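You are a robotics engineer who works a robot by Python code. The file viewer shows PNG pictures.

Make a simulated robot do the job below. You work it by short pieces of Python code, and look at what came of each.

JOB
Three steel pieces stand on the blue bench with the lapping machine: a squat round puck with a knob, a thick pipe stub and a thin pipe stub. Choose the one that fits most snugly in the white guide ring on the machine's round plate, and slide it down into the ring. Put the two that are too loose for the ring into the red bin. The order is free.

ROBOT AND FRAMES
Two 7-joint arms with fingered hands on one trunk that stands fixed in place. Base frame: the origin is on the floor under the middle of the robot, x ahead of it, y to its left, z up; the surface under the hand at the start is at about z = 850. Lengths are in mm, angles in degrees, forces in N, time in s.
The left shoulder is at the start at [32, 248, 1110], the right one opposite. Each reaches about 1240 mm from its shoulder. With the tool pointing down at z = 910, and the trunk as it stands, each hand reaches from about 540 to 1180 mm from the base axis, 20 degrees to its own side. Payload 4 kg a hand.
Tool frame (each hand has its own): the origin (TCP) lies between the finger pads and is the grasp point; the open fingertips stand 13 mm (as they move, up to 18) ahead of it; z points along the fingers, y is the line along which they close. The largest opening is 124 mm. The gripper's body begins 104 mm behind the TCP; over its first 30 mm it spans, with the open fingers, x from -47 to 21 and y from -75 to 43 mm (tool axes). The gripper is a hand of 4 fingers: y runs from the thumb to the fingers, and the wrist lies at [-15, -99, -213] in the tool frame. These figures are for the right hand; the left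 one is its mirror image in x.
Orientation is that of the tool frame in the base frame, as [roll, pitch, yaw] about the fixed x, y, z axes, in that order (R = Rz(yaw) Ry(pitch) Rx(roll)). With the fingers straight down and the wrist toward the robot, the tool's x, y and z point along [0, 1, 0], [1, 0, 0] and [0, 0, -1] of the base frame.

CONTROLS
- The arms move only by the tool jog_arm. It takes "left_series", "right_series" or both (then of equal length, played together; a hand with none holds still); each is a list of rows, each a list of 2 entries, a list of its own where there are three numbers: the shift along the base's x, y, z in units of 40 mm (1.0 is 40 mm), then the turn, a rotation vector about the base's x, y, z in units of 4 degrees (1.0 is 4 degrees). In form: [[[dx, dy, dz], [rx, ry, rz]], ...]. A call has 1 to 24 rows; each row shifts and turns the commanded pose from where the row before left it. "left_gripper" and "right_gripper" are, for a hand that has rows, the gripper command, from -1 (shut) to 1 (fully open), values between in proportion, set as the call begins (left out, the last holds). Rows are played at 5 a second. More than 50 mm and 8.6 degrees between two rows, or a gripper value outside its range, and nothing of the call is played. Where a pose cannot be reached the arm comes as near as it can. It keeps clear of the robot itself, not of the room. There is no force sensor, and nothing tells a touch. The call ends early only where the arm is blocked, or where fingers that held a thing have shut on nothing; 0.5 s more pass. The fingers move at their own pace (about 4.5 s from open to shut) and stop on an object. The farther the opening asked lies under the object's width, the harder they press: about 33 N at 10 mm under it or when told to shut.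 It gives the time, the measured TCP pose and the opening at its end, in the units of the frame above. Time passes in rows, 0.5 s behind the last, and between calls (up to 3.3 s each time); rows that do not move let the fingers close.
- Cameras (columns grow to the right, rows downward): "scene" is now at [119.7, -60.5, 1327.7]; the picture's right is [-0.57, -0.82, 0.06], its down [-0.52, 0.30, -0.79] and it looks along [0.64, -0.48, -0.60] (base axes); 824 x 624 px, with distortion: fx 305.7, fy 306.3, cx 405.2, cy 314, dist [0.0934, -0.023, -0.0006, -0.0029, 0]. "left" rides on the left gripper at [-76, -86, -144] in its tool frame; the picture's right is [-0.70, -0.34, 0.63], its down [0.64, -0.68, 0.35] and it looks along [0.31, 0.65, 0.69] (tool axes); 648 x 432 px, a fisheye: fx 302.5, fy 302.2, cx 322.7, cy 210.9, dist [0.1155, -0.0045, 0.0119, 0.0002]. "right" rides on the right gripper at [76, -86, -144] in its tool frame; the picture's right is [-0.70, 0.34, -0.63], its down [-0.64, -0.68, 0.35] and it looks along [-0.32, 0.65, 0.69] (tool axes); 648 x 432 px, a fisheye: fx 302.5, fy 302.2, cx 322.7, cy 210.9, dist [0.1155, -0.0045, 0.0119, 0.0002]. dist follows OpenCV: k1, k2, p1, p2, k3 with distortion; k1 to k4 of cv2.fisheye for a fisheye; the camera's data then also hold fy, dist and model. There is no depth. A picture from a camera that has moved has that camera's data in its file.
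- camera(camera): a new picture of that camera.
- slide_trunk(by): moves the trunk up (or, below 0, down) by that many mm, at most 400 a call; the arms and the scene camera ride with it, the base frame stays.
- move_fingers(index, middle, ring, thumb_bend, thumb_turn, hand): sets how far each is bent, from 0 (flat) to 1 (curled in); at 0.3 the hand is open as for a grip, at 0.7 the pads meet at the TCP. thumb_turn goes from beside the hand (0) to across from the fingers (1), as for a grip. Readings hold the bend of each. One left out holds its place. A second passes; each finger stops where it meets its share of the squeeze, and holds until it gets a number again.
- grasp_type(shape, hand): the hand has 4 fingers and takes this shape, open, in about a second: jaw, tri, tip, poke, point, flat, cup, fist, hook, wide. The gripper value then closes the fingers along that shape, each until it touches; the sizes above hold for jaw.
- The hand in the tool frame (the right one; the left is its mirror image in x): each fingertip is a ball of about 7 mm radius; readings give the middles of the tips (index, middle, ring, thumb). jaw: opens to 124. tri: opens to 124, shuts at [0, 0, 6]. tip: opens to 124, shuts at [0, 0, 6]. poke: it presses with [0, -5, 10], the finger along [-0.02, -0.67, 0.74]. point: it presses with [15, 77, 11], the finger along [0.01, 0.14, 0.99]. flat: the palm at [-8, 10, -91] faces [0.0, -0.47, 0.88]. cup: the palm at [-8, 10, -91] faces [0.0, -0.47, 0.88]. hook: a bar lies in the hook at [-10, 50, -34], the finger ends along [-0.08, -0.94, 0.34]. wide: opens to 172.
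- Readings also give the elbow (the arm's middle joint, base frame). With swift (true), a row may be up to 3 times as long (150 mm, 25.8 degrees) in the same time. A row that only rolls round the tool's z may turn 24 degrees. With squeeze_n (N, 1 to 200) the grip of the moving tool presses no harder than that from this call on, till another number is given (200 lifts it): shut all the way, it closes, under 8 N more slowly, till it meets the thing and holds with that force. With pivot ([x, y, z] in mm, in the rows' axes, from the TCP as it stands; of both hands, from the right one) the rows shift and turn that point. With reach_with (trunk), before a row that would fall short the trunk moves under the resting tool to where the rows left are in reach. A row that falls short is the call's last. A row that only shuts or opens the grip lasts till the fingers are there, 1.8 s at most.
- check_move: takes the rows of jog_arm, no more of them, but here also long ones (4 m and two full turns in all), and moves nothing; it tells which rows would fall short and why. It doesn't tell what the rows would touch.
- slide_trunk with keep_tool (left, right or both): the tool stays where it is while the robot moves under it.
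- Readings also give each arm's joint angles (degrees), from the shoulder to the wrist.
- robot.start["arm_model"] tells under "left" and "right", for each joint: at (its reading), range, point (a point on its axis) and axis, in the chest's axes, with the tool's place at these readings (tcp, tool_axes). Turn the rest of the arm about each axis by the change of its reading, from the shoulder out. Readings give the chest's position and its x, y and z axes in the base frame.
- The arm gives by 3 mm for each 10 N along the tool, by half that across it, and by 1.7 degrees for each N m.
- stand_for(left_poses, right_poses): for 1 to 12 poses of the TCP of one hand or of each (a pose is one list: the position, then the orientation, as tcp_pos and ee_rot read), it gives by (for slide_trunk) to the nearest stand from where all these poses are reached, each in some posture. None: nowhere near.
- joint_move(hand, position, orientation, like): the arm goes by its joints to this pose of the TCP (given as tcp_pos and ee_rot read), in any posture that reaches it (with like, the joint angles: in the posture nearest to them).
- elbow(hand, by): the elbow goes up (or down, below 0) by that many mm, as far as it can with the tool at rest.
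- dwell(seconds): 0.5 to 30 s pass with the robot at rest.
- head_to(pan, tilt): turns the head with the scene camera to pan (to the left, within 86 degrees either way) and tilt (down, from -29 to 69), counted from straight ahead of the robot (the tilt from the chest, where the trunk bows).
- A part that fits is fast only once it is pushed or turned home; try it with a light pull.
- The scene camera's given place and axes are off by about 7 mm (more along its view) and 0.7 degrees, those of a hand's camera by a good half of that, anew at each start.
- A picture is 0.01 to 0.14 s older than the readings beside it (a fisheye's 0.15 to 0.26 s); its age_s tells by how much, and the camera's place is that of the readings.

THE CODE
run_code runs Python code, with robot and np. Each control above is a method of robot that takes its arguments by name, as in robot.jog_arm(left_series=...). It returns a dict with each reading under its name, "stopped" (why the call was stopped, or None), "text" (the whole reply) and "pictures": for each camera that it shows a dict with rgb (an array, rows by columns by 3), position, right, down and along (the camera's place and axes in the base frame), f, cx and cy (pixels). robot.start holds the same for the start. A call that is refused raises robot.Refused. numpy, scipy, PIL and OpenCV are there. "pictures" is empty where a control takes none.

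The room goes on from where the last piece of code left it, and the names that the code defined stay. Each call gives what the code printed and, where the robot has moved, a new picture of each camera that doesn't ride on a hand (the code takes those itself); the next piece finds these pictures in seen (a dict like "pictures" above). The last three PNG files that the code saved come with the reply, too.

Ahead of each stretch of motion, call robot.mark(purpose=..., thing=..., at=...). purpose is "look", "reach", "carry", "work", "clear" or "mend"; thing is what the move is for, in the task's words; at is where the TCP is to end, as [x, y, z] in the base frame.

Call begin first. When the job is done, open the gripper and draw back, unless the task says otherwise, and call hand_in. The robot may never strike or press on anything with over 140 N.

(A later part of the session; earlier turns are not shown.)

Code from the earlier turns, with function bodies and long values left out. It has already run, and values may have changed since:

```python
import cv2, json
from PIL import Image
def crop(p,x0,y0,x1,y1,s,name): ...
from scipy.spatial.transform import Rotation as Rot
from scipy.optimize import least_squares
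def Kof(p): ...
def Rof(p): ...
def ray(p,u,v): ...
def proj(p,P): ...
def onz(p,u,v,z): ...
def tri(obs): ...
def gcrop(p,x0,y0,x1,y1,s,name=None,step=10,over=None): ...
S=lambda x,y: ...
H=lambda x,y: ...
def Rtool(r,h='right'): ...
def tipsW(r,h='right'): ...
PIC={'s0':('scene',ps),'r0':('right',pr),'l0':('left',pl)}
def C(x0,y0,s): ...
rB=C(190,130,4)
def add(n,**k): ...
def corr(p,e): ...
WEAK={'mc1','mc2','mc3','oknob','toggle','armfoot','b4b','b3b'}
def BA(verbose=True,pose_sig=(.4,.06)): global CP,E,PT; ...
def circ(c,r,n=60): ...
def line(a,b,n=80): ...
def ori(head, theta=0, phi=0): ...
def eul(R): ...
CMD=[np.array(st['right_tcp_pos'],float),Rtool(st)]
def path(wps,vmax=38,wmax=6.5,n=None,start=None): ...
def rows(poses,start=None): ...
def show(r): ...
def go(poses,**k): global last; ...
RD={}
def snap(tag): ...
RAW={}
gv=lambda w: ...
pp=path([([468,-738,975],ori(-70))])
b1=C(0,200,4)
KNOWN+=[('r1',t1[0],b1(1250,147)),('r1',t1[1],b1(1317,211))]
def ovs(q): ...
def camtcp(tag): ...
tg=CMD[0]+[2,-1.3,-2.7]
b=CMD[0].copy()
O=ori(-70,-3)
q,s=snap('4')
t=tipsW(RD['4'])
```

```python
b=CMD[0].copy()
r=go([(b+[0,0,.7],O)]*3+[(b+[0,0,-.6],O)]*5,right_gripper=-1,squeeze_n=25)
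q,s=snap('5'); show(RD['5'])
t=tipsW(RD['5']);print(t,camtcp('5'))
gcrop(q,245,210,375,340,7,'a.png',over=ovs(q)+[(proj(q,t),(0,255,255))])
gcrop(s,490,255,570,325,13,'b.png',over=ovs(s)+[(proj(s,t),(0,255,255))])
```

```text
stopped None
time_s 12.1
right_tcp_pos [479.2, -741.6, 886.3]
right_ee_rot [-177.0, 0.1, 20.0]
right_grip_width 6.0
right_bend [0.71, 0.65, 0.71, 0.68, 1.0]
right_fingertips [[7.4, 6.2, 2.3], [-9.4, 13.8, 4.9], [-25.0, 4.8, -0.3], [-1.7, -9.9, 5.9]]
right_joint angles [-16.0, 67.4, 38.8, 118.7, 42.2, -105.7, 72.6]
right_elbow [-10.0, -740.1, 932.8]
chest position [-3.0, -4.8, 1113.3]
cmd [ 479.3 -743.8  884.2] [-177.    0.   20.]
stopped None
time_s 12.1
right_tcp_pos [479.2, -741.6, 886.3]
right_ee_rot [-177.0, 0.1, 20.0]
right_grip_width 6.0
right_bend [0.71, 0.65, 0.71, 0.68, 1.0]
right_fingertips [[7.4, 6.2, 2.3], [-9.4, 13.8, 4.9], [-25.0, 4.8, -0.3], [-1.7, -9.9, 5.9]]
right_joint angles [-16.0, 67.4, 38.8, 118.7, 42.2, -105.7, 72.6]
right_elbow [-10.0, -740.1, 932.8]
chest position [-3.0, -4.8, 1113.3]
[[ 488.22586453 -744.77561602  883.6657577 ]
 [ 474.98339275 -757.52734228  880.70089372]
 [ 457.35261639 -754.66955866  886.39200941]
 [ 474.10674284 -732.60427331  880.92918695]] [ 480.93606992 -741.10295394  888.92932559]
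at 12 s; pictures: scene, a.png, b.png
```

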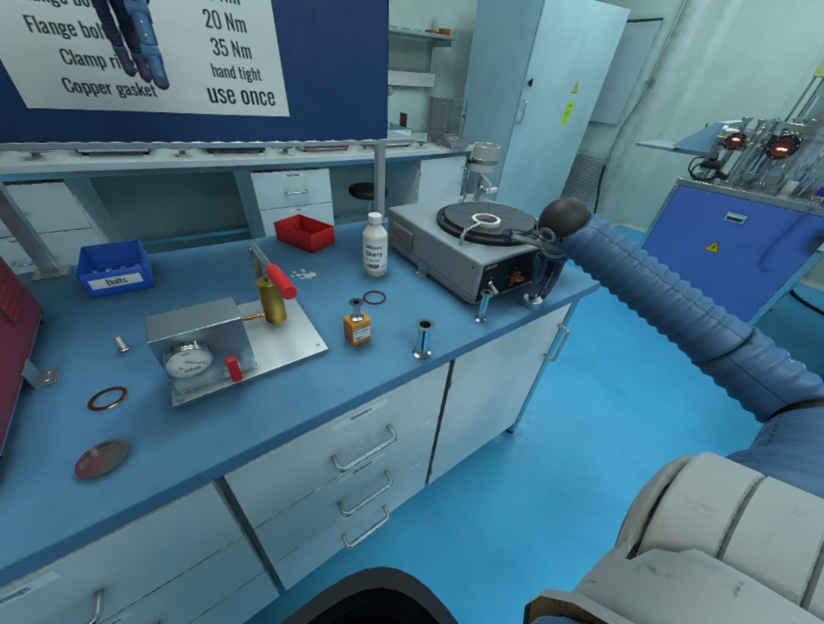

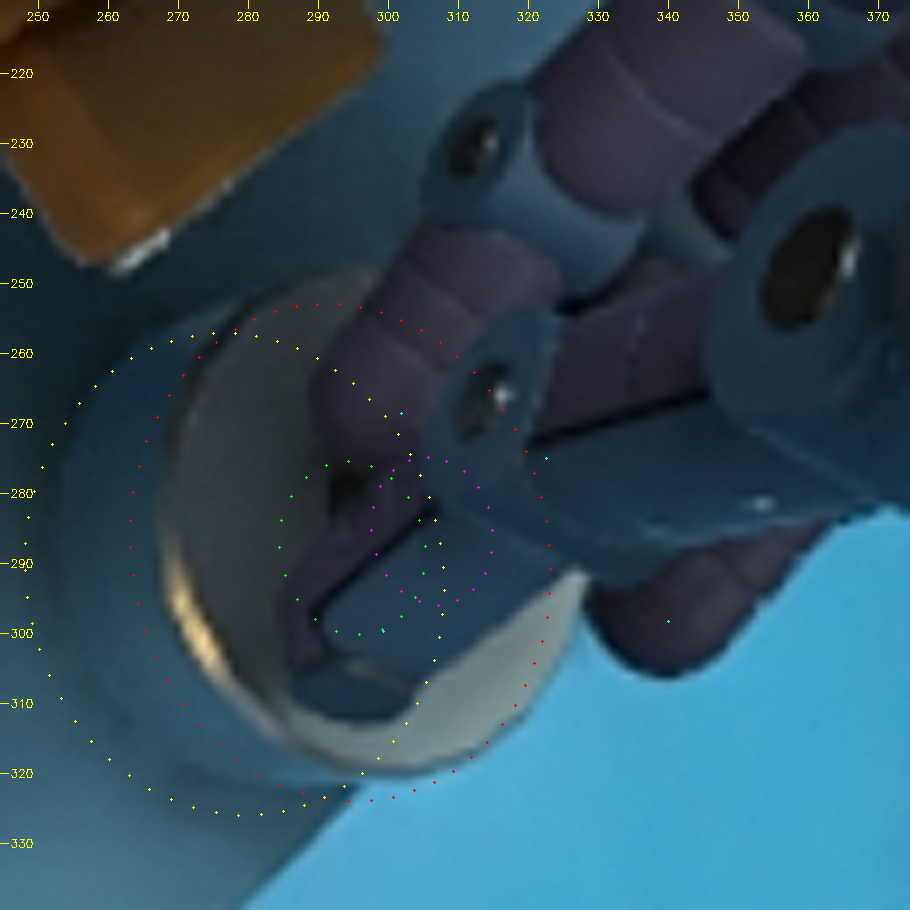

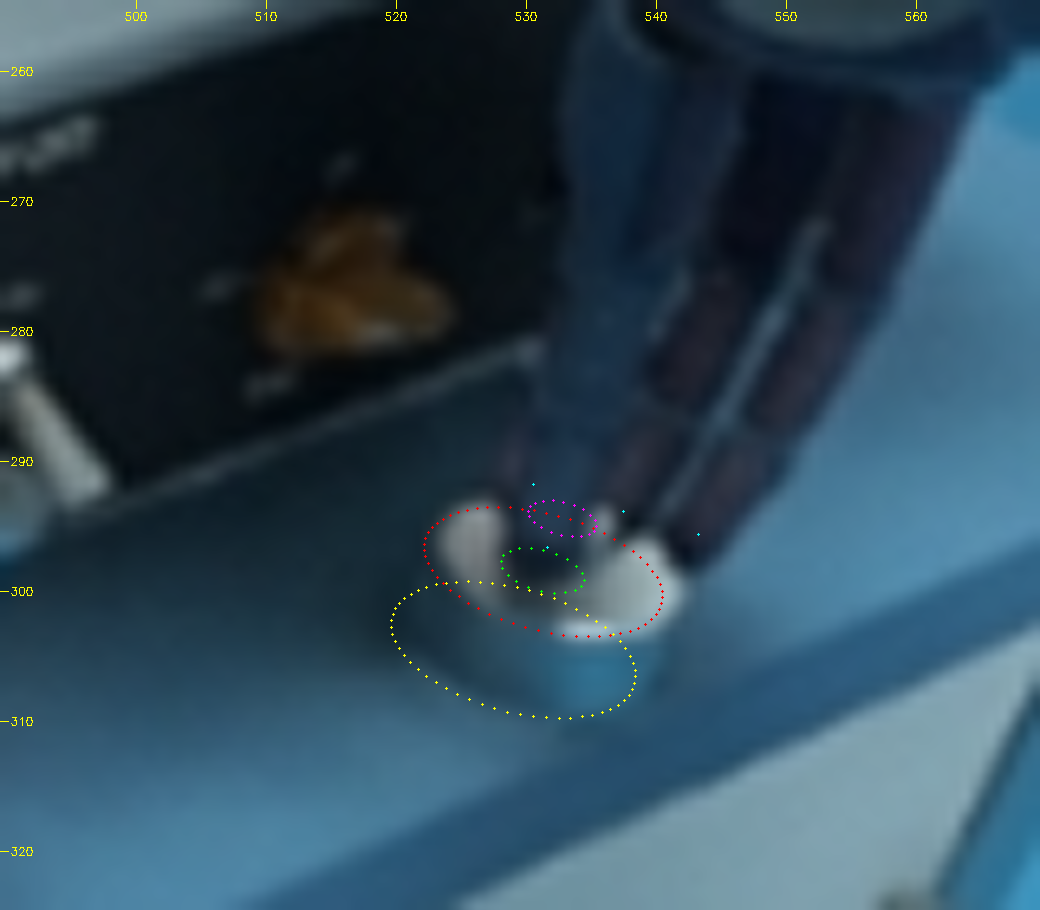

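```python
def enh(p,g=.6):
    im=p['rgb'].astype(float)/255; return (np.clip(im,0,1)**g*255).astype(np.uint8)
def avg(cam,n=6): return np.mean([robot.camera(camera=cam)['pictures'][cam]['rgb'].astype(float) for _ in range(n)],0).astype(np.uint8)
ar={'rgb':avg('right')}; as_={'rgb':avg('scene')}
gcrop(enh(ar),248,238,358,328,10,'a.png')
ims=[gcrop(enh(x),515,280,553,314,16) for x in (CP['s1'],CP['s3'],CP['s4'],as_)]
Image.fromarray(np.vstack([np.hstack(ims[:2]),np.hstack(ims[2:])])).save('b.png')
ims=[gcrop(enh(CP[x]),245,238,335,328,7) for x in ('r2','r3','r4')]+[gcrop(enh(CP['r1']),185,248,275,338,7)]
Image.fromarray(np.vstack([np.hstack(ims[:2]),np.hstack(ims[2:])])).save('c.png')
for k in '12345': print(k,RAW['s'+k][1]['position'],RAW['s'+k][1]['along'],RAW['r'+k][1]['position'],RAW['r'+k][1]['along'])
```

```text
1 [ 120.   -60.8 1326.9] [ 0.6358 -0.4799 -0.6045] [ 512.7 -629.3 1125.7] [-0.0724 -0.7185 -0.6918]
2 [ 119.7  -60.8 1327.2] [ 0.6361 -0.4799 -0.6043] [ 518.2 -633.8 1031.1] [-0.0717 -0.7173 -0.693 ]
3 [ 119.4  -60.5 1327.3] [ 0.6362 -0.4801 -0.604 ] [ 520.3 -633.8 1029. ] [-0.0723 -0.7183 -0.692 ]
4 [ 119.9  -61.  1327.2] [ 0.636  -0.4798 -0.6044] [ 524.7 -641.9 1035.7] [-0.0884 -0.6816 -0.7264]
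5 [ 119.8  -60.3 1327.2] [ 0.6361 -0.4801 -0.6041] [ 525.8 -641.4 1037.1] [-0.0882 -0.6833 -0.7248]
at 12 s; pictures: a.png, b.png, c.png
```

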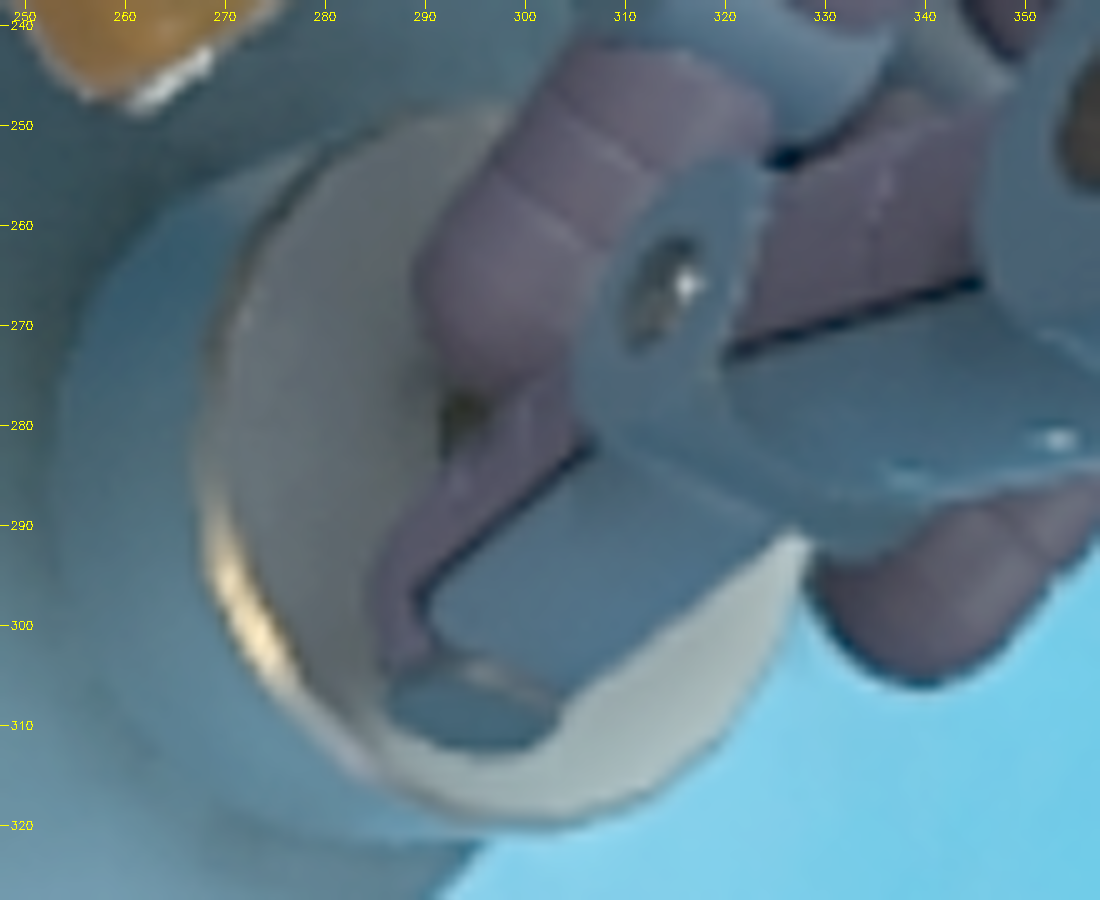

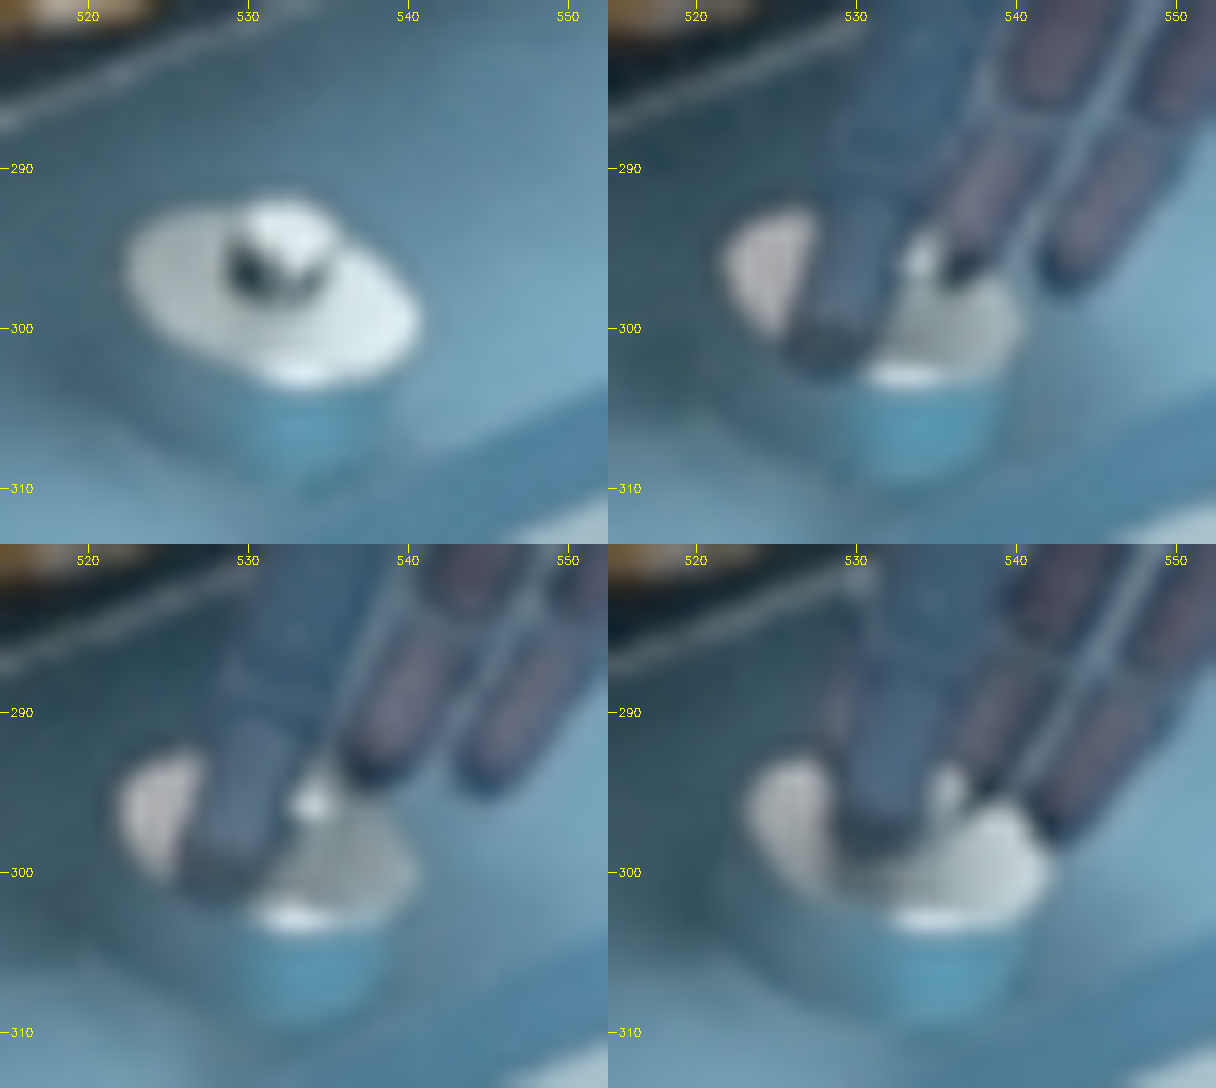

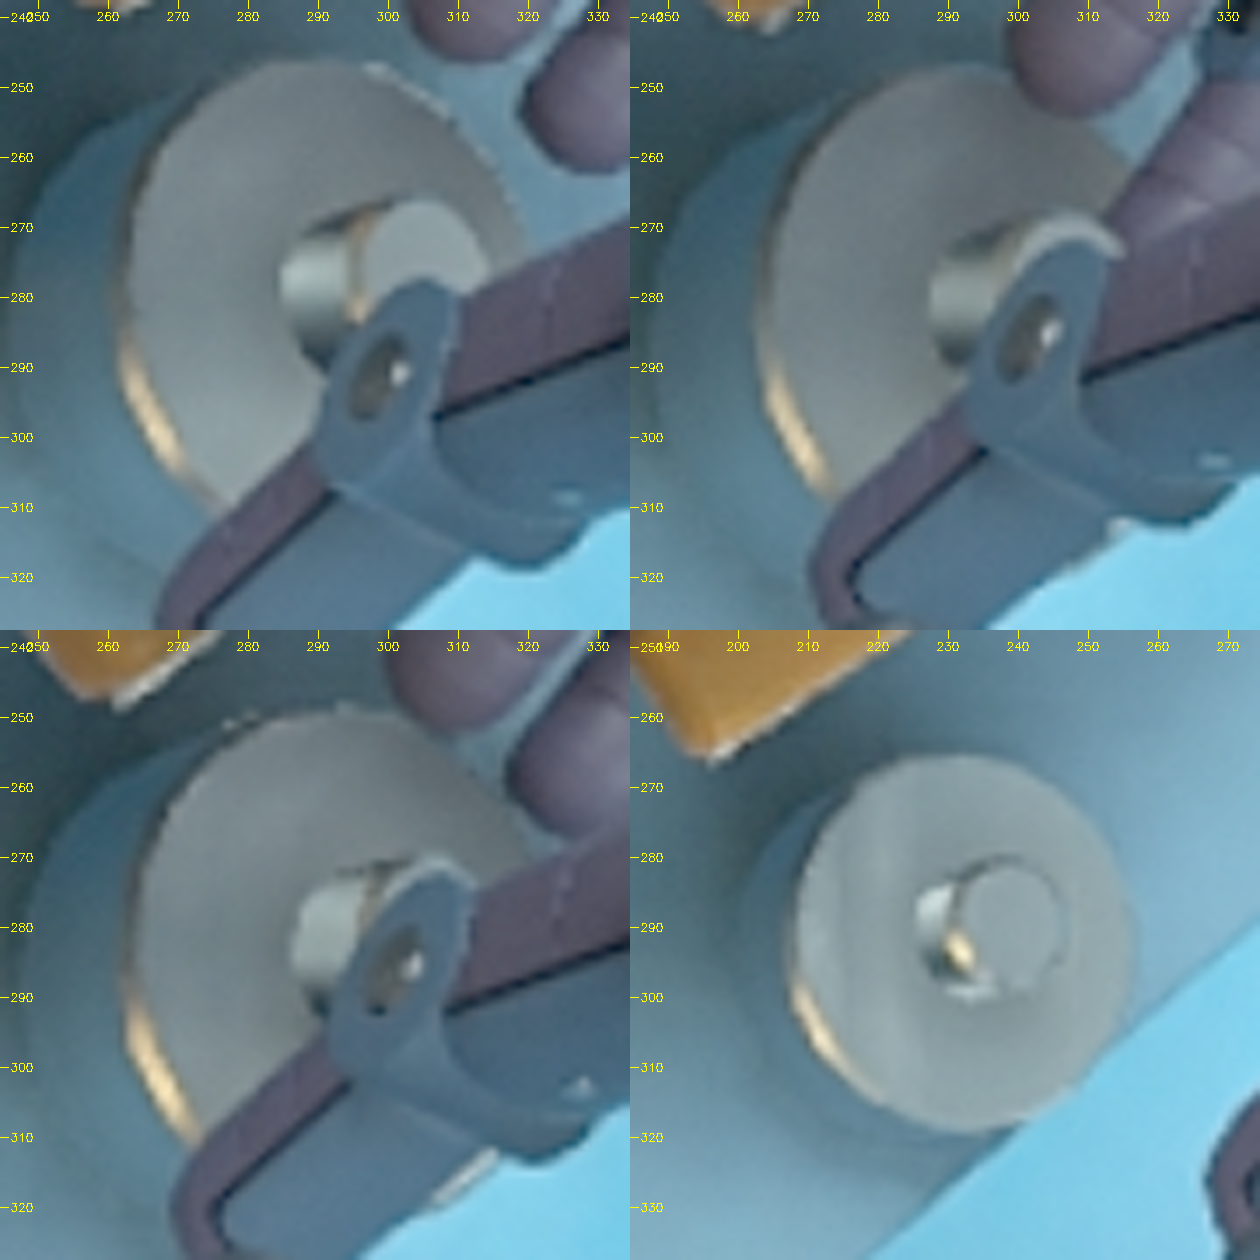

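```python
def toolcam():
    Ps=[];Rs=[]
    for k in RD:
        p=RAW['r'+k][1];R=Rtool(RD[k]);Ps.append(R.T@(p['position']-RD[k]['right_tcp_pos']));Rs.append(Rof(p)@R)
    q=dict(p);q['position']=np.mean(Ps,0);q['right'],q['down'],q['along']=Rot.from_matrix(Rs).mean().as_matrix();return q
tc0=toolcam(); print(tc0['position'])
tc=corr(tc0,E['right'])
# fingertip check in tool frame
chk=[([7.8,29.9,5.2],b1(1250,147)),([-9,29.7,5.2],b1(1317,211)),([7.7,26.1,5.2],(310,241.8)),([-9.2,26.1,5.1],(327.7,256.8)),([-25,4.8,-.3],(339.6,295.5)),([7.4,6.2,2.3],(300.3,266.2))]
d=np.array([np.array(uv)-proj(tc,X)[0] for X,uv in chk]);print(d.round(1),d.mean(0))
off=d.mean(0)
a5=C(248,238,10)
edge=[a5(*x) for x in [(500,103),(440,104),(380,120),(808,580),(785,650),(740,728),(690,775),(630,808)]]
side=[a5(*x) for x in [(58,430),(70,350),(110,265),(170,205),(55,520),(430,838),(330,820)]]
def fitc(P):
    s=least_squares(lambda x:np.hypot(P[:,0]-x[0],P[:,1]-x[1])-x[2],[*P[:,:2].mean(0),25]);return s.x.round(2),np.abs(s.fun).max().round(2)
inner=[a5(*x) for x in [(300,185),(245,275),(212,370),(208,470),(225,570),(265,660),(350,750),(520,822)]]
for z in (12,14,16,18,20):
    P=np.array([onz(tc,*(np.array(e)-off),z) for e in edge+inner]); print(z,fitc(P))
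```

```text
[  76.05899995  -86.24327187 -144.84479404]
[[-0.1 -1.9]
 [-0.9 -1.3]
 [-0.3 -0.9]
 [-0.6 -1.1]
 [-0.5 -0.8]
 [-1.3  0. ]] [-0.6176893  -0.98530301]
12 (array([-2.33,  1.5 , 23.18]), np.float64(0.52))
14 (array([-3.35,  2.61, 23.48]), np.float64(0.53))
16 (array([-4.37,  3.72, 23.78]), np.float64(0.54))
18 (array([-5.39,  4.83, 24.07]), np.float64(0.54))
20 (array([-6.42,  5.94, 24.37]), np.float64(0.55))
at 12 s; pictures: none, as the robot has not moved
```

```python
robot.mark(purpose='carry',thing='squat round puck with a knob',at=[670,-715,1047])
b=CMD[0].copy()
r=go([(b+[0,0,4],O),(b+[0,0,10],O)])
q,s=snap('6'); show(RD['6'])
a=gcrop(enh(ar),248,238,358,328,6);b_=gcrop(enh(q),248,238,358,328,6)
Image.fromarray(np.hstack([a,b_])).save('a.png')
Image.fromarray(np.hstack([gcrop(enh(x),515,276,553,314,16) for x in (as_,s)])).save('b.png')
```

```text
stopped None
time_s 13.1
right_tcp_pos [479.6, -740.2, 898.0]
right_ee_rot [-176.8, 0.0, 19.9]
right_grip_width 7.0
right_bend [0.7, 0.65, 0.71, 0.72, 1.0]
right_fingertips [[7.4, 5.5, 4.3], [-8.7, 14.0, 5.7], [-25.0, 4.8, -0.3], [0.1, -8.3, 6.9]]
right_joint angles [-16.4, 68.3, 39.8, 118.7, 43.4, -106.2, 72.9]
right_elbow [-7.1, -742.6, 943.2]
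chest position [-2.7, -5.5, 1113.5]
cmd [ 479.3 -743.8  894.2] [-177.    0.   20.]
stopped None
time_s 13.1
right_tcp_pos [479.6, -740.2, 898.0]
right_ee_rot [-176.8, 0.0, 19.9]
right_grip_width 7.0
right_bend [0.7, 0.65, 0.71, 0.72, 1.0]
right_fingertips [[7.4, 5.5, 4.3], [-8.7, 14.0, 5.7], [-25.0, 4.8, -0.3], [0.1, -8.3, 6.9]]
right_joint angles [-16.4, 68.3, 39.8, 118.7, 43.4, -106.2, 72.9]
right_elbow [-7.1, -742.6, 943.2]
chest position [-2.7, -5.5, 1113.5]
at 13 s; pictures: scene, a.png, b.png
```

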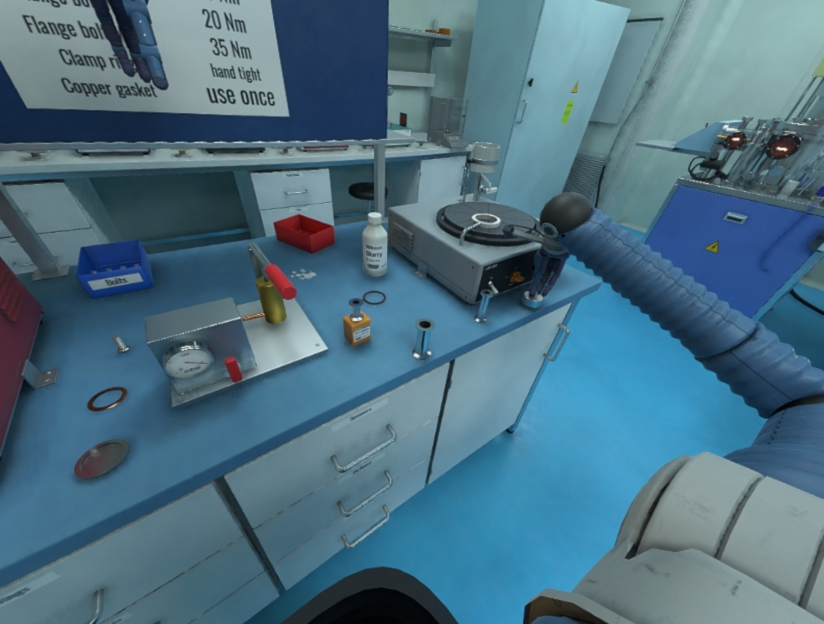

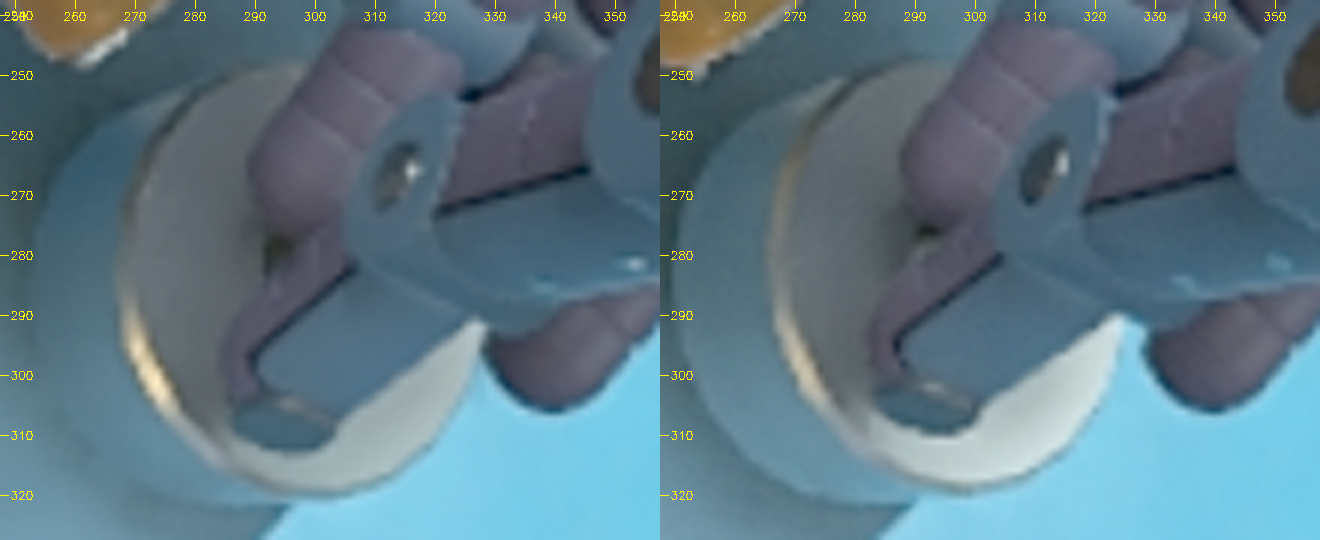

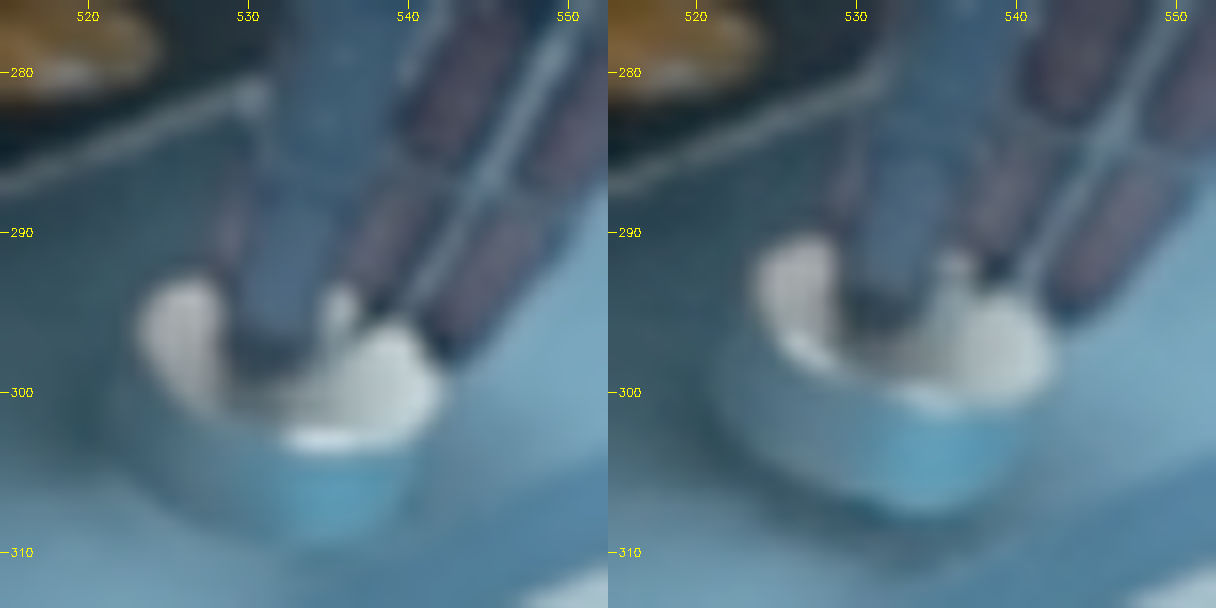

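```python
q2=robot.camera(camera='right'); print(q2['time_s'],q2['right_fingertips'],q2['right_grip_width'])
pp=path([([473,-743,955],O),([482,-741,1035],O),([550,-733,1082],O),([630,-723,1085],O),([669.5,-718,1074],O)],vmax=26)
print(len(pp)); ck=robot.check_move(right_series=rows(pp))['text']; print(ck)
if ck.startswith('every row') and q2['right_grip_width']>5:
    r=go(pp)
    q,s=snap('7'); show(RD['7'])
    gcrop(q,200,215,360,365,7,'a.png')
    gcrop(s,450,175,525,240,14,'b.png')
    crop(q,0,0,648,432,2,'c.png')
```

```text
Traceback (most recent call last):
  File "code20", line 2, in <module>
    q2=robot.camera(camera='right'); print(q2['time_s'],q2['right_fingertips'],q2['right_grip_width'])
                                           ~~^^^^^^^^^^
KeyError: 'time_s'
at 13 s; pictures: none, as the robot has not moved
```

```python
print(q2['text'])
dd=np.abs(cv2.GaussianBlur(q2['pictures']['right']['rgb'].astype(float)-CP['r6']['rgb'],(0,0),1))[240:330,245:350].max(); print('diff',dd)
pp=path([([473,-743,955],O),([482,-741,1035],O),([550,-733,1082],O),([630,-723,1085],O),([669.5,-718,1074],O)],vmax=26)
print(len(pp)); ck=robot.check_move(right_series=rows(pp))['text']; print(ck)
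if ck.startswith('every row') and dd<25:
    r=go(pp)
    q,s=snap('7'); show(RD['7'])
    gcrop(q,200,215,360,365,7,'a.png')
    gcrop(s,450,175,525,240,14,'b.png')
    crop(q,0,0,648,432,2,'c.png')
else:
    Image.fromarray(np.hstack([gcrop(enh(x),248,238,358,328,6) for x in (CP['r6'],q2['pictures']['right'])])).save('a.png')
```

```text
taken
diff 2.129694832445706
16
every row is in reach
right fingertips at the last pose, as now bent (base frame): [[678.0, -719.0, 1072.0], [665.0, -732.0, 1069.0], [647.0, -729.0, 1076.0], [665.0, -707.0, 1069.0]]
stopped None
time_s 16.8
right_tcp_pos [669.0, -717.0, 1077.2]
right_ee_rot [-177.0, 0.1, 19.8]
right_grip_width 0.0
right_bend [0.71, 0.61, 0.72, 0.7, 1.0]
right_fingertips [[5.9, 1.2, 4.3], [-7.7, 17.1, 9.7], [-25.8, 0.3, -0.5], [-1.4, -4.8, 6.1]]
right_joint angles [-23.1, 109.0, 36.1, 95.4, 72.7, -91.0, 85.0]
right_elbow [149.1, -734.3, 1259.6]
chest position [-2.0, -4.7, 1111.3]
cmd [ 669.5 -718.  1074. ] [-177.    0.   20.]
stopped None
time_s 16.8
right_tcp_pos [669.0, -717.0, 1077.2]
right_ee_rot [-177.0, 0.1, 19.8]
right_grip_width 0.0
right_bend [0.71, 0.61, 0.72, 0.7, 1.0]
right_fingertips [[5.9, 1.2, 4.3], [-7.7, 17.1, 9.7], [-25.8, 0.3, -0.5], [-1.4, -4.8, 6.1]]
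right_joint angles [-23.1, 109.0, 36.1, 95.4, 72.7, -91.0, 85.0]
right_elbow [149.1, -734.3, 1259.6]
chest position [-2.0, -4.7, 1111.3]
at 17 s; pictures: scene, a.png, b.png, c.png
```

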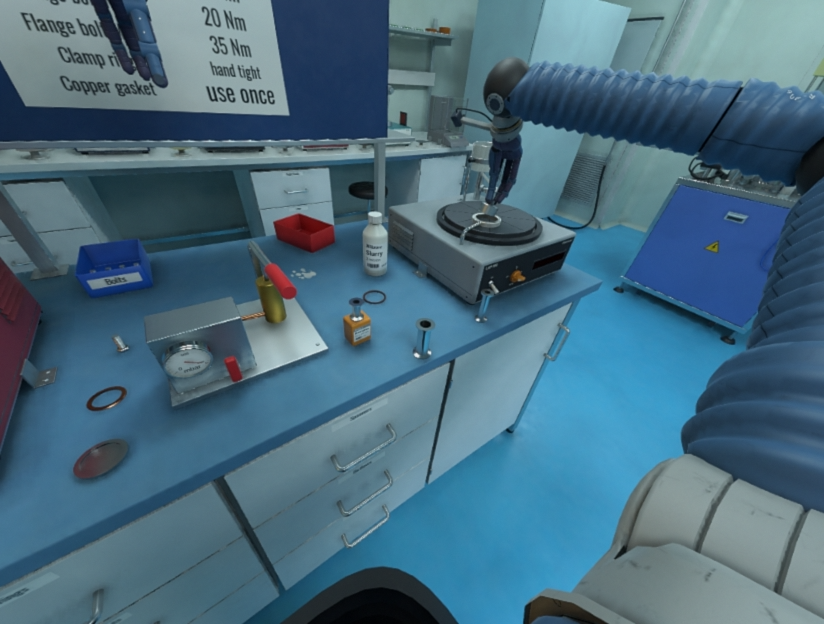

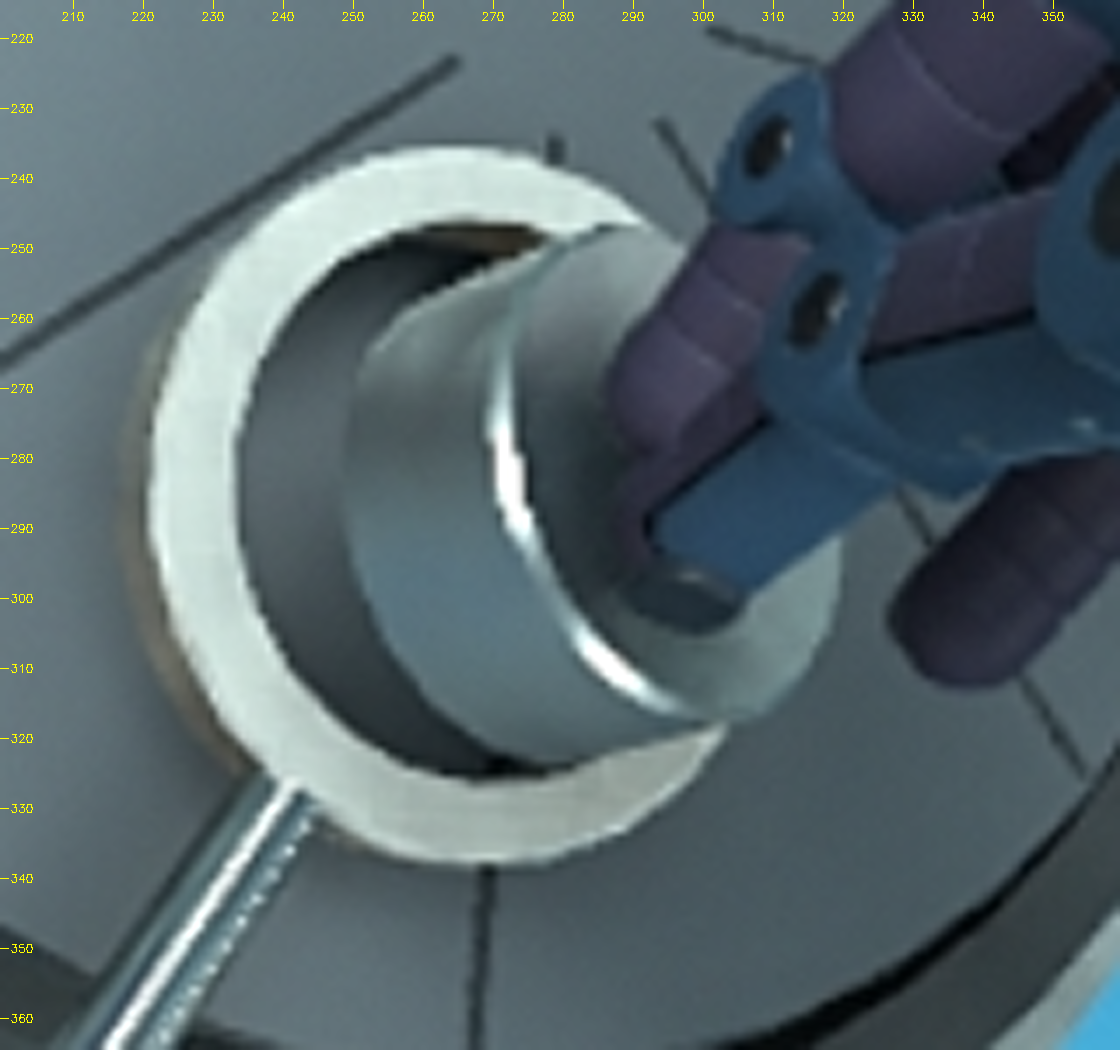

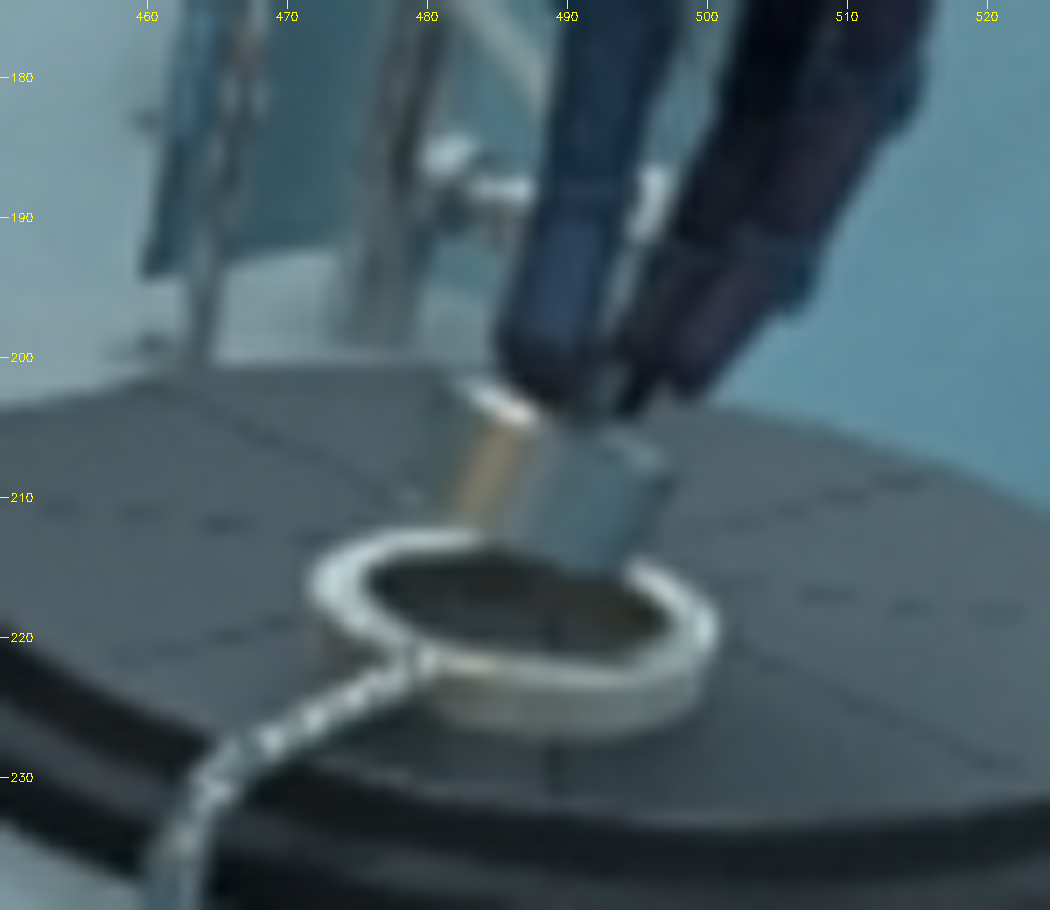

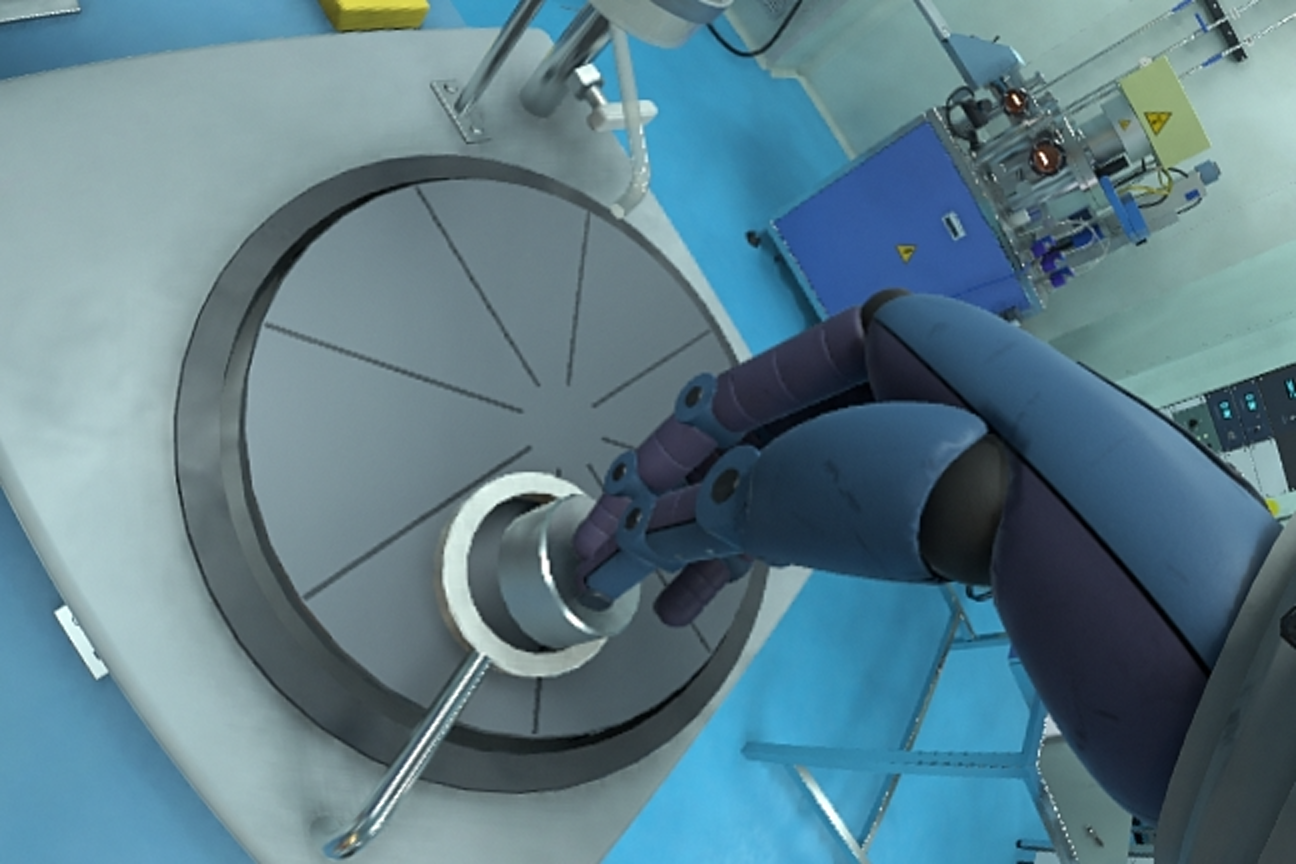

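```python
from scipy.ndimage import map_coordinates, gaussian_filter
def edges(p,pts,cen,w=2.5,sign=0,ch=None):
    im=p['rgb'].astype(float); out=[];st_=[]
    tn=np.gradient(pts,axis=0); nn=np.c_[tn[:,1],-tn[:,0]]; nn/=np.linalg.norm(nn,axis=1)[:,None]
    nn*=np.sign(((pts-cen)*nn).sum(1))[:,None]
    d=np.arange(-w,w+.01,.1)
    for a,n in zip(pts,nn):
        xy=a+d[:,None]*n
        v=np.array([map_coordinates(im[:,:,c],[xy[:,1],xy[:,0]],order=1) for c in range(3)])
        g=gaussian_filter(np.gradient(v,axis=1),(0,5))*10
        sc=np.linalg.norm(g,axis=0) if sign==0 else sign*g.sum(0)/1.73
        i=sc.argmax(); out.append(xy[i]); st_.append(sc[i] if 0<i<len(d)-1 else 0)
    return np.array(out),np.array(st_)
q=CP['r7']; a7=C(200,215,7)
oo=[a7(*x) for x in [(450,146),(300,183),(200,280),(150,480),(180,660),(350,830),(480,864),(620,830),(700,762),(600,192)]]
ii=[a7(*x) for x in [(460,220),(330,260),(262,360),(235,480),(265,630),(350,740),(480,781)]]
for z in (1021,1023,1025,1027):
    print(z,fitc(np.array([onz(q,*e,z) for e in oo])),fitc(np.array([onz(q,*e,z) for e in ii])))
c=fitc(np.array([onz(q,*e,1024) for e in oo]))[0]
PIC['r7']=RAW['r7'];PIC['s7']=RAW['s7']; b7=C(450,175,14)
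add('ring',r7=tuple(proj(q,[c[0],c[1],1024])[0]),s7=b7(513,606))
add('armfoot',r7=H(335,848))
add('g1',r7=H(521,411),r0=rB(683,547)); add('g2',r7=H(538,385),r0=rB(708,548)); add('g3',r7=H(306,598),r0=rB(508,425)); add('g4',r7=H(536,732),r0=rB(492,641))
WEAK|={'g1','g2','g3','g4'}
t7=tipsW(RD['7']); KNOWN+=[('s7',t7[2],b7(683,368)),('s7',t7[3],b7(541,350))]
BA(False,pose_sig=(.7,.08))
for k in ('ring','g1','g2','g3','g4','thin','thick','puck'): print(k,PT[k].round(1))
q=CP['r7'];s=CP['s7']
gcrop(enh(q,.8),240,238,330,332,12,'a.png')
```

```text
1021 (array([ 670.61, -722.35,   38.82]), np.float64(0.62)) (array([ 669.93, -723.18,   30.67]), np.float64(0.62))
1023 (array([ 671.06, -721.33,   38.44]), np.float64(0.62)) (array([ 670.39, -722.15,   30.37]), np.float64(0.61))
1025 (array([ 671.51, -720.31,   38.06]), np.float64(0.61)) (array([ 670.85, -721.12,   30.07]), np.float64(0.61))
1027 (array([ 671.96, -719.28,   37.68]), np.float64(0.61)) (array([ 671.3 , -720.08,   29.76]), np.float64(0.6))
ring [ 670.2 -721.3 1022.6]
g1 [ 725.2 -763.1 1008.5]
g2 [ 730.8 -774.1 1013.7]
g3 [ 710.4 -650.5 1009.9]
g4 [ 621.3 -686.7 1010.3]
thin [ 500.1 -578.7  930.7]
thick [ 479.8 -381.   929.9]
puck [ 477.8 -742.   869.4]
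at 17 s; pictures: a.png
```

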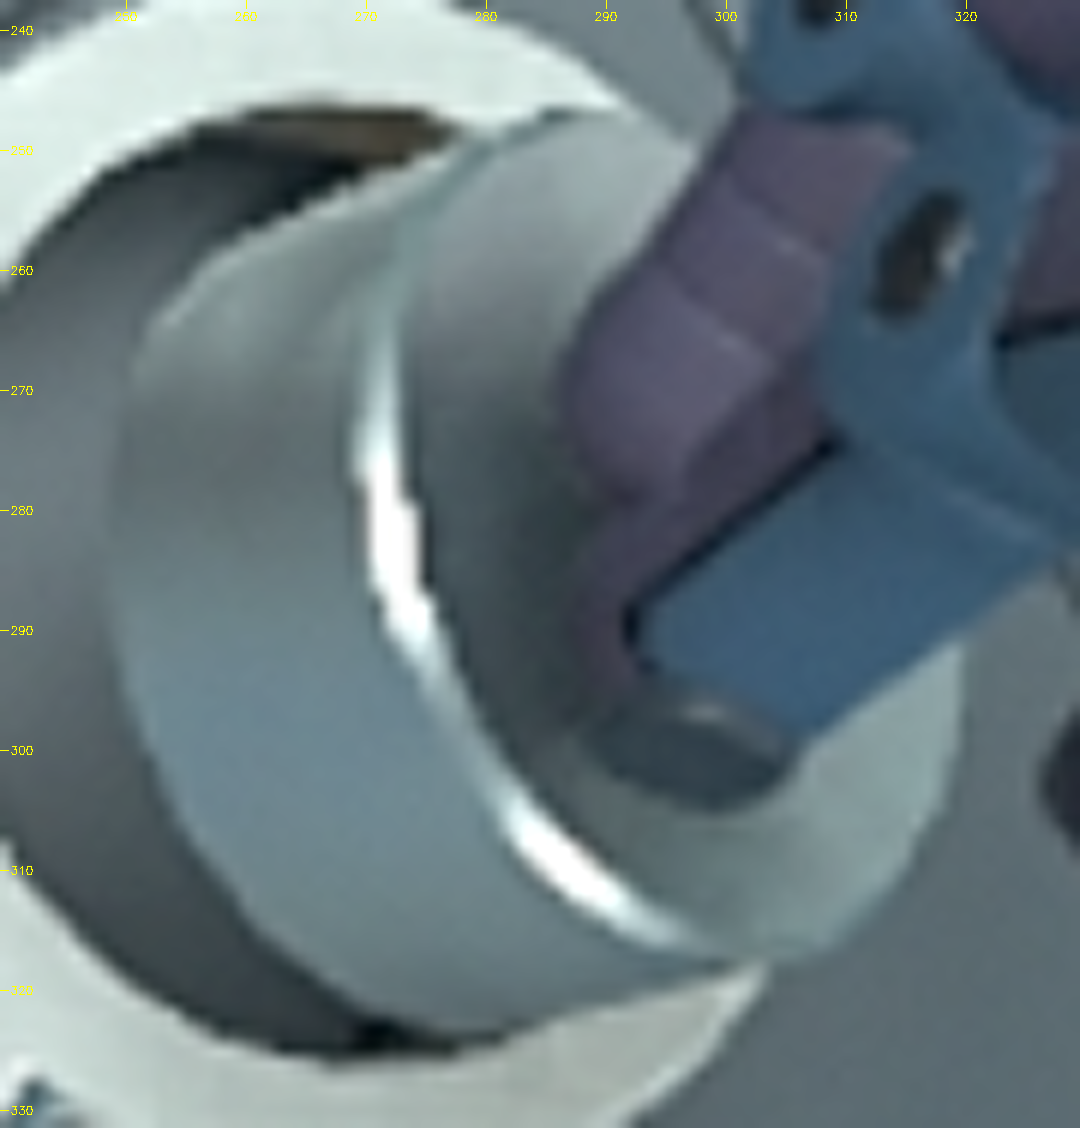

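```python
c7=C(240,238,12)
top_in=[c7(*x) for x in [(480,160),(415,250),(382,350),(380,450),(395,560),(430,670),(525,830),(620,908)]]
top_out=[c7(*x) for x in [(590,110),(680,140),(965,670),(950,780),(900,885),(820,955)]]
bot=[c7(*x) for x in [(215,255),(150,335),(112,470),(115,640),(160,790),(250,925),(370,1015),(460,1033)]]
def circ3(c,n,r,N=720):
    n=n/np.linalg.norm(n);u=np.cross([0,1,0],n);u/=np.linalg.norm(u);v=np.cross(n,u);t=np.linspace(0,2*np.pi,N,endpoint=False)
    return c+r*(np.cos(t)[:,None]*u+np.sin(t)[:,None]*v)
def dist2(p,C3,pts):
    uv=proj(p,C3).astype(np.float32)
    return np.array([cv2.pointPolygonTest(uv,(float(a),float(b)),True) for a,b in pts])
def model(x,N=360):
    n=np.array([x[3],x[4],1]);n/=np.linalg.norm(n);c=x[:3]
    return circ3(c-.6*n,n,x[6]-.6,N),circ3(c-.3*n,n,x[6]-.9,N),circ3(c-(x[5]-1)*n,n,x[6],N),n
sb=[b7(*x) for x in [(560,572),(610,574),(515,556)]]; stp=[b7(*x) for x in [(478,392),(520,414),(645,456)]]
def rs(x):
    A,B,D,n=model(x)
    return np.r_[dist2(q,A,top_in),dist2(q,B,top_out),dist2(q,D,bot),dist2(s,D,sb),dist2(s,A,stp),(x[5]-20)/2,(x[6]-24.5)/1]
sol=least_squares(rs,[668,-721,1060,-.15,-.2,20,24.5],diff_step=None,jac='3-point',x_scale=[1,1,1,.02,.02,1,1]) 
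x=sol.x
def gn(f,x,h,it=30):
    x=np.array(x,float)
    for _ in range(it):
        r0_=f(x);J=np.array([(f(x+np.eye(len(x))[i]*h[i])-f(x-np.eye(len(x))[i]*h[i]))/(2*h[i]) for i in range(len(x))]).T
        x-=.7*np.linalg.lstsq(J,r0_,rcond=None)[0]
    return x
x=gn(rs,x,[.1,.1,.1,.004,.004,.1,.1]); print(x.round(3),rs(x).round(1))
A,B,D,n=model(x,60); print('tilt',np.degrees(np.arccos(n[2])),'n',n,'bottom centre',x[:3]-x[5]*n,'lowest',D[:,2].min())
R7=Rtool(RD['7']);T7=np.array(RD['7']['right_tcp_pos']); print('tool: top',R7.T@(x[:3]-T7),'axis',R7.T@n)
print('tips rel puck (radial, height)',[(round(np.linalg.norm(np.cross(t-x[:3],n)),1),round((t-x[:3])@n,1)) for t in t7])
zr=PT['ring'][2];print(fitc(np.array([onz(q,*e,zr) for e in oo])),fitc(np.array([onz(q,*e,zr) for e in ii])))
rg=PT['ring']
def ov2(p): return [(proj(p,A),(255,0,0)),(proj(p,D),(255,255,0)),(proj(p,circ(rg,29.7)),(0,255,0)),(proj(p,circ(rg,38.4)),(0,255,0)),(proj(p,circ(rg-[0,0,12],38.4)),(255,0,255))]
gcrop(q,200,215,360,365,7,'a.png',over=ov2(q)); gcrop(s,460,190,515,235,20,'b.png',over=ov2(s))
```

```text
[ 668.246 -720.995 1059.595   -0.065   -0.314   21.99    24.359] [ 0.4  0.2 -0.3 -0.1 -0.1 -0.1  0.   0.7 -0.6  0.4  0.1  0.1  0.  -0.7 -0.  -0.1  0.2 -0.  -0.2 -0.2 -0.1  0.5 -0.5  0.3 -0.6  0.1  0.1  0.5  1.  -0.1]
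tilt 17.772229742393005 n [-0.06185664 -0.29890035  0.95227745] bottom centre [ 669.60649408 -714.42187984 1038.65367171] lowest 1032.1709143727712
tool: top [-2.03167823  4.42012092 17.40136388] axis [-0.1611104   0.210096   -0.96431484]
tips rel puck (radial, height) [(np.float64(11.4), np.float64(10.7)), (np.float64(11.5), np.float64(11.0)), (np.float64(22.2), np.float64(20.2)), (np.float64(11.6), np.float64(8.9))]
(array([ 670.29, -721.25,   38.51]), np.float64(0.61)) (array([ 669.63, -722.05,   30.41]), np.float64(0.61))
at 17 s; pictures: a.png, b.png
```

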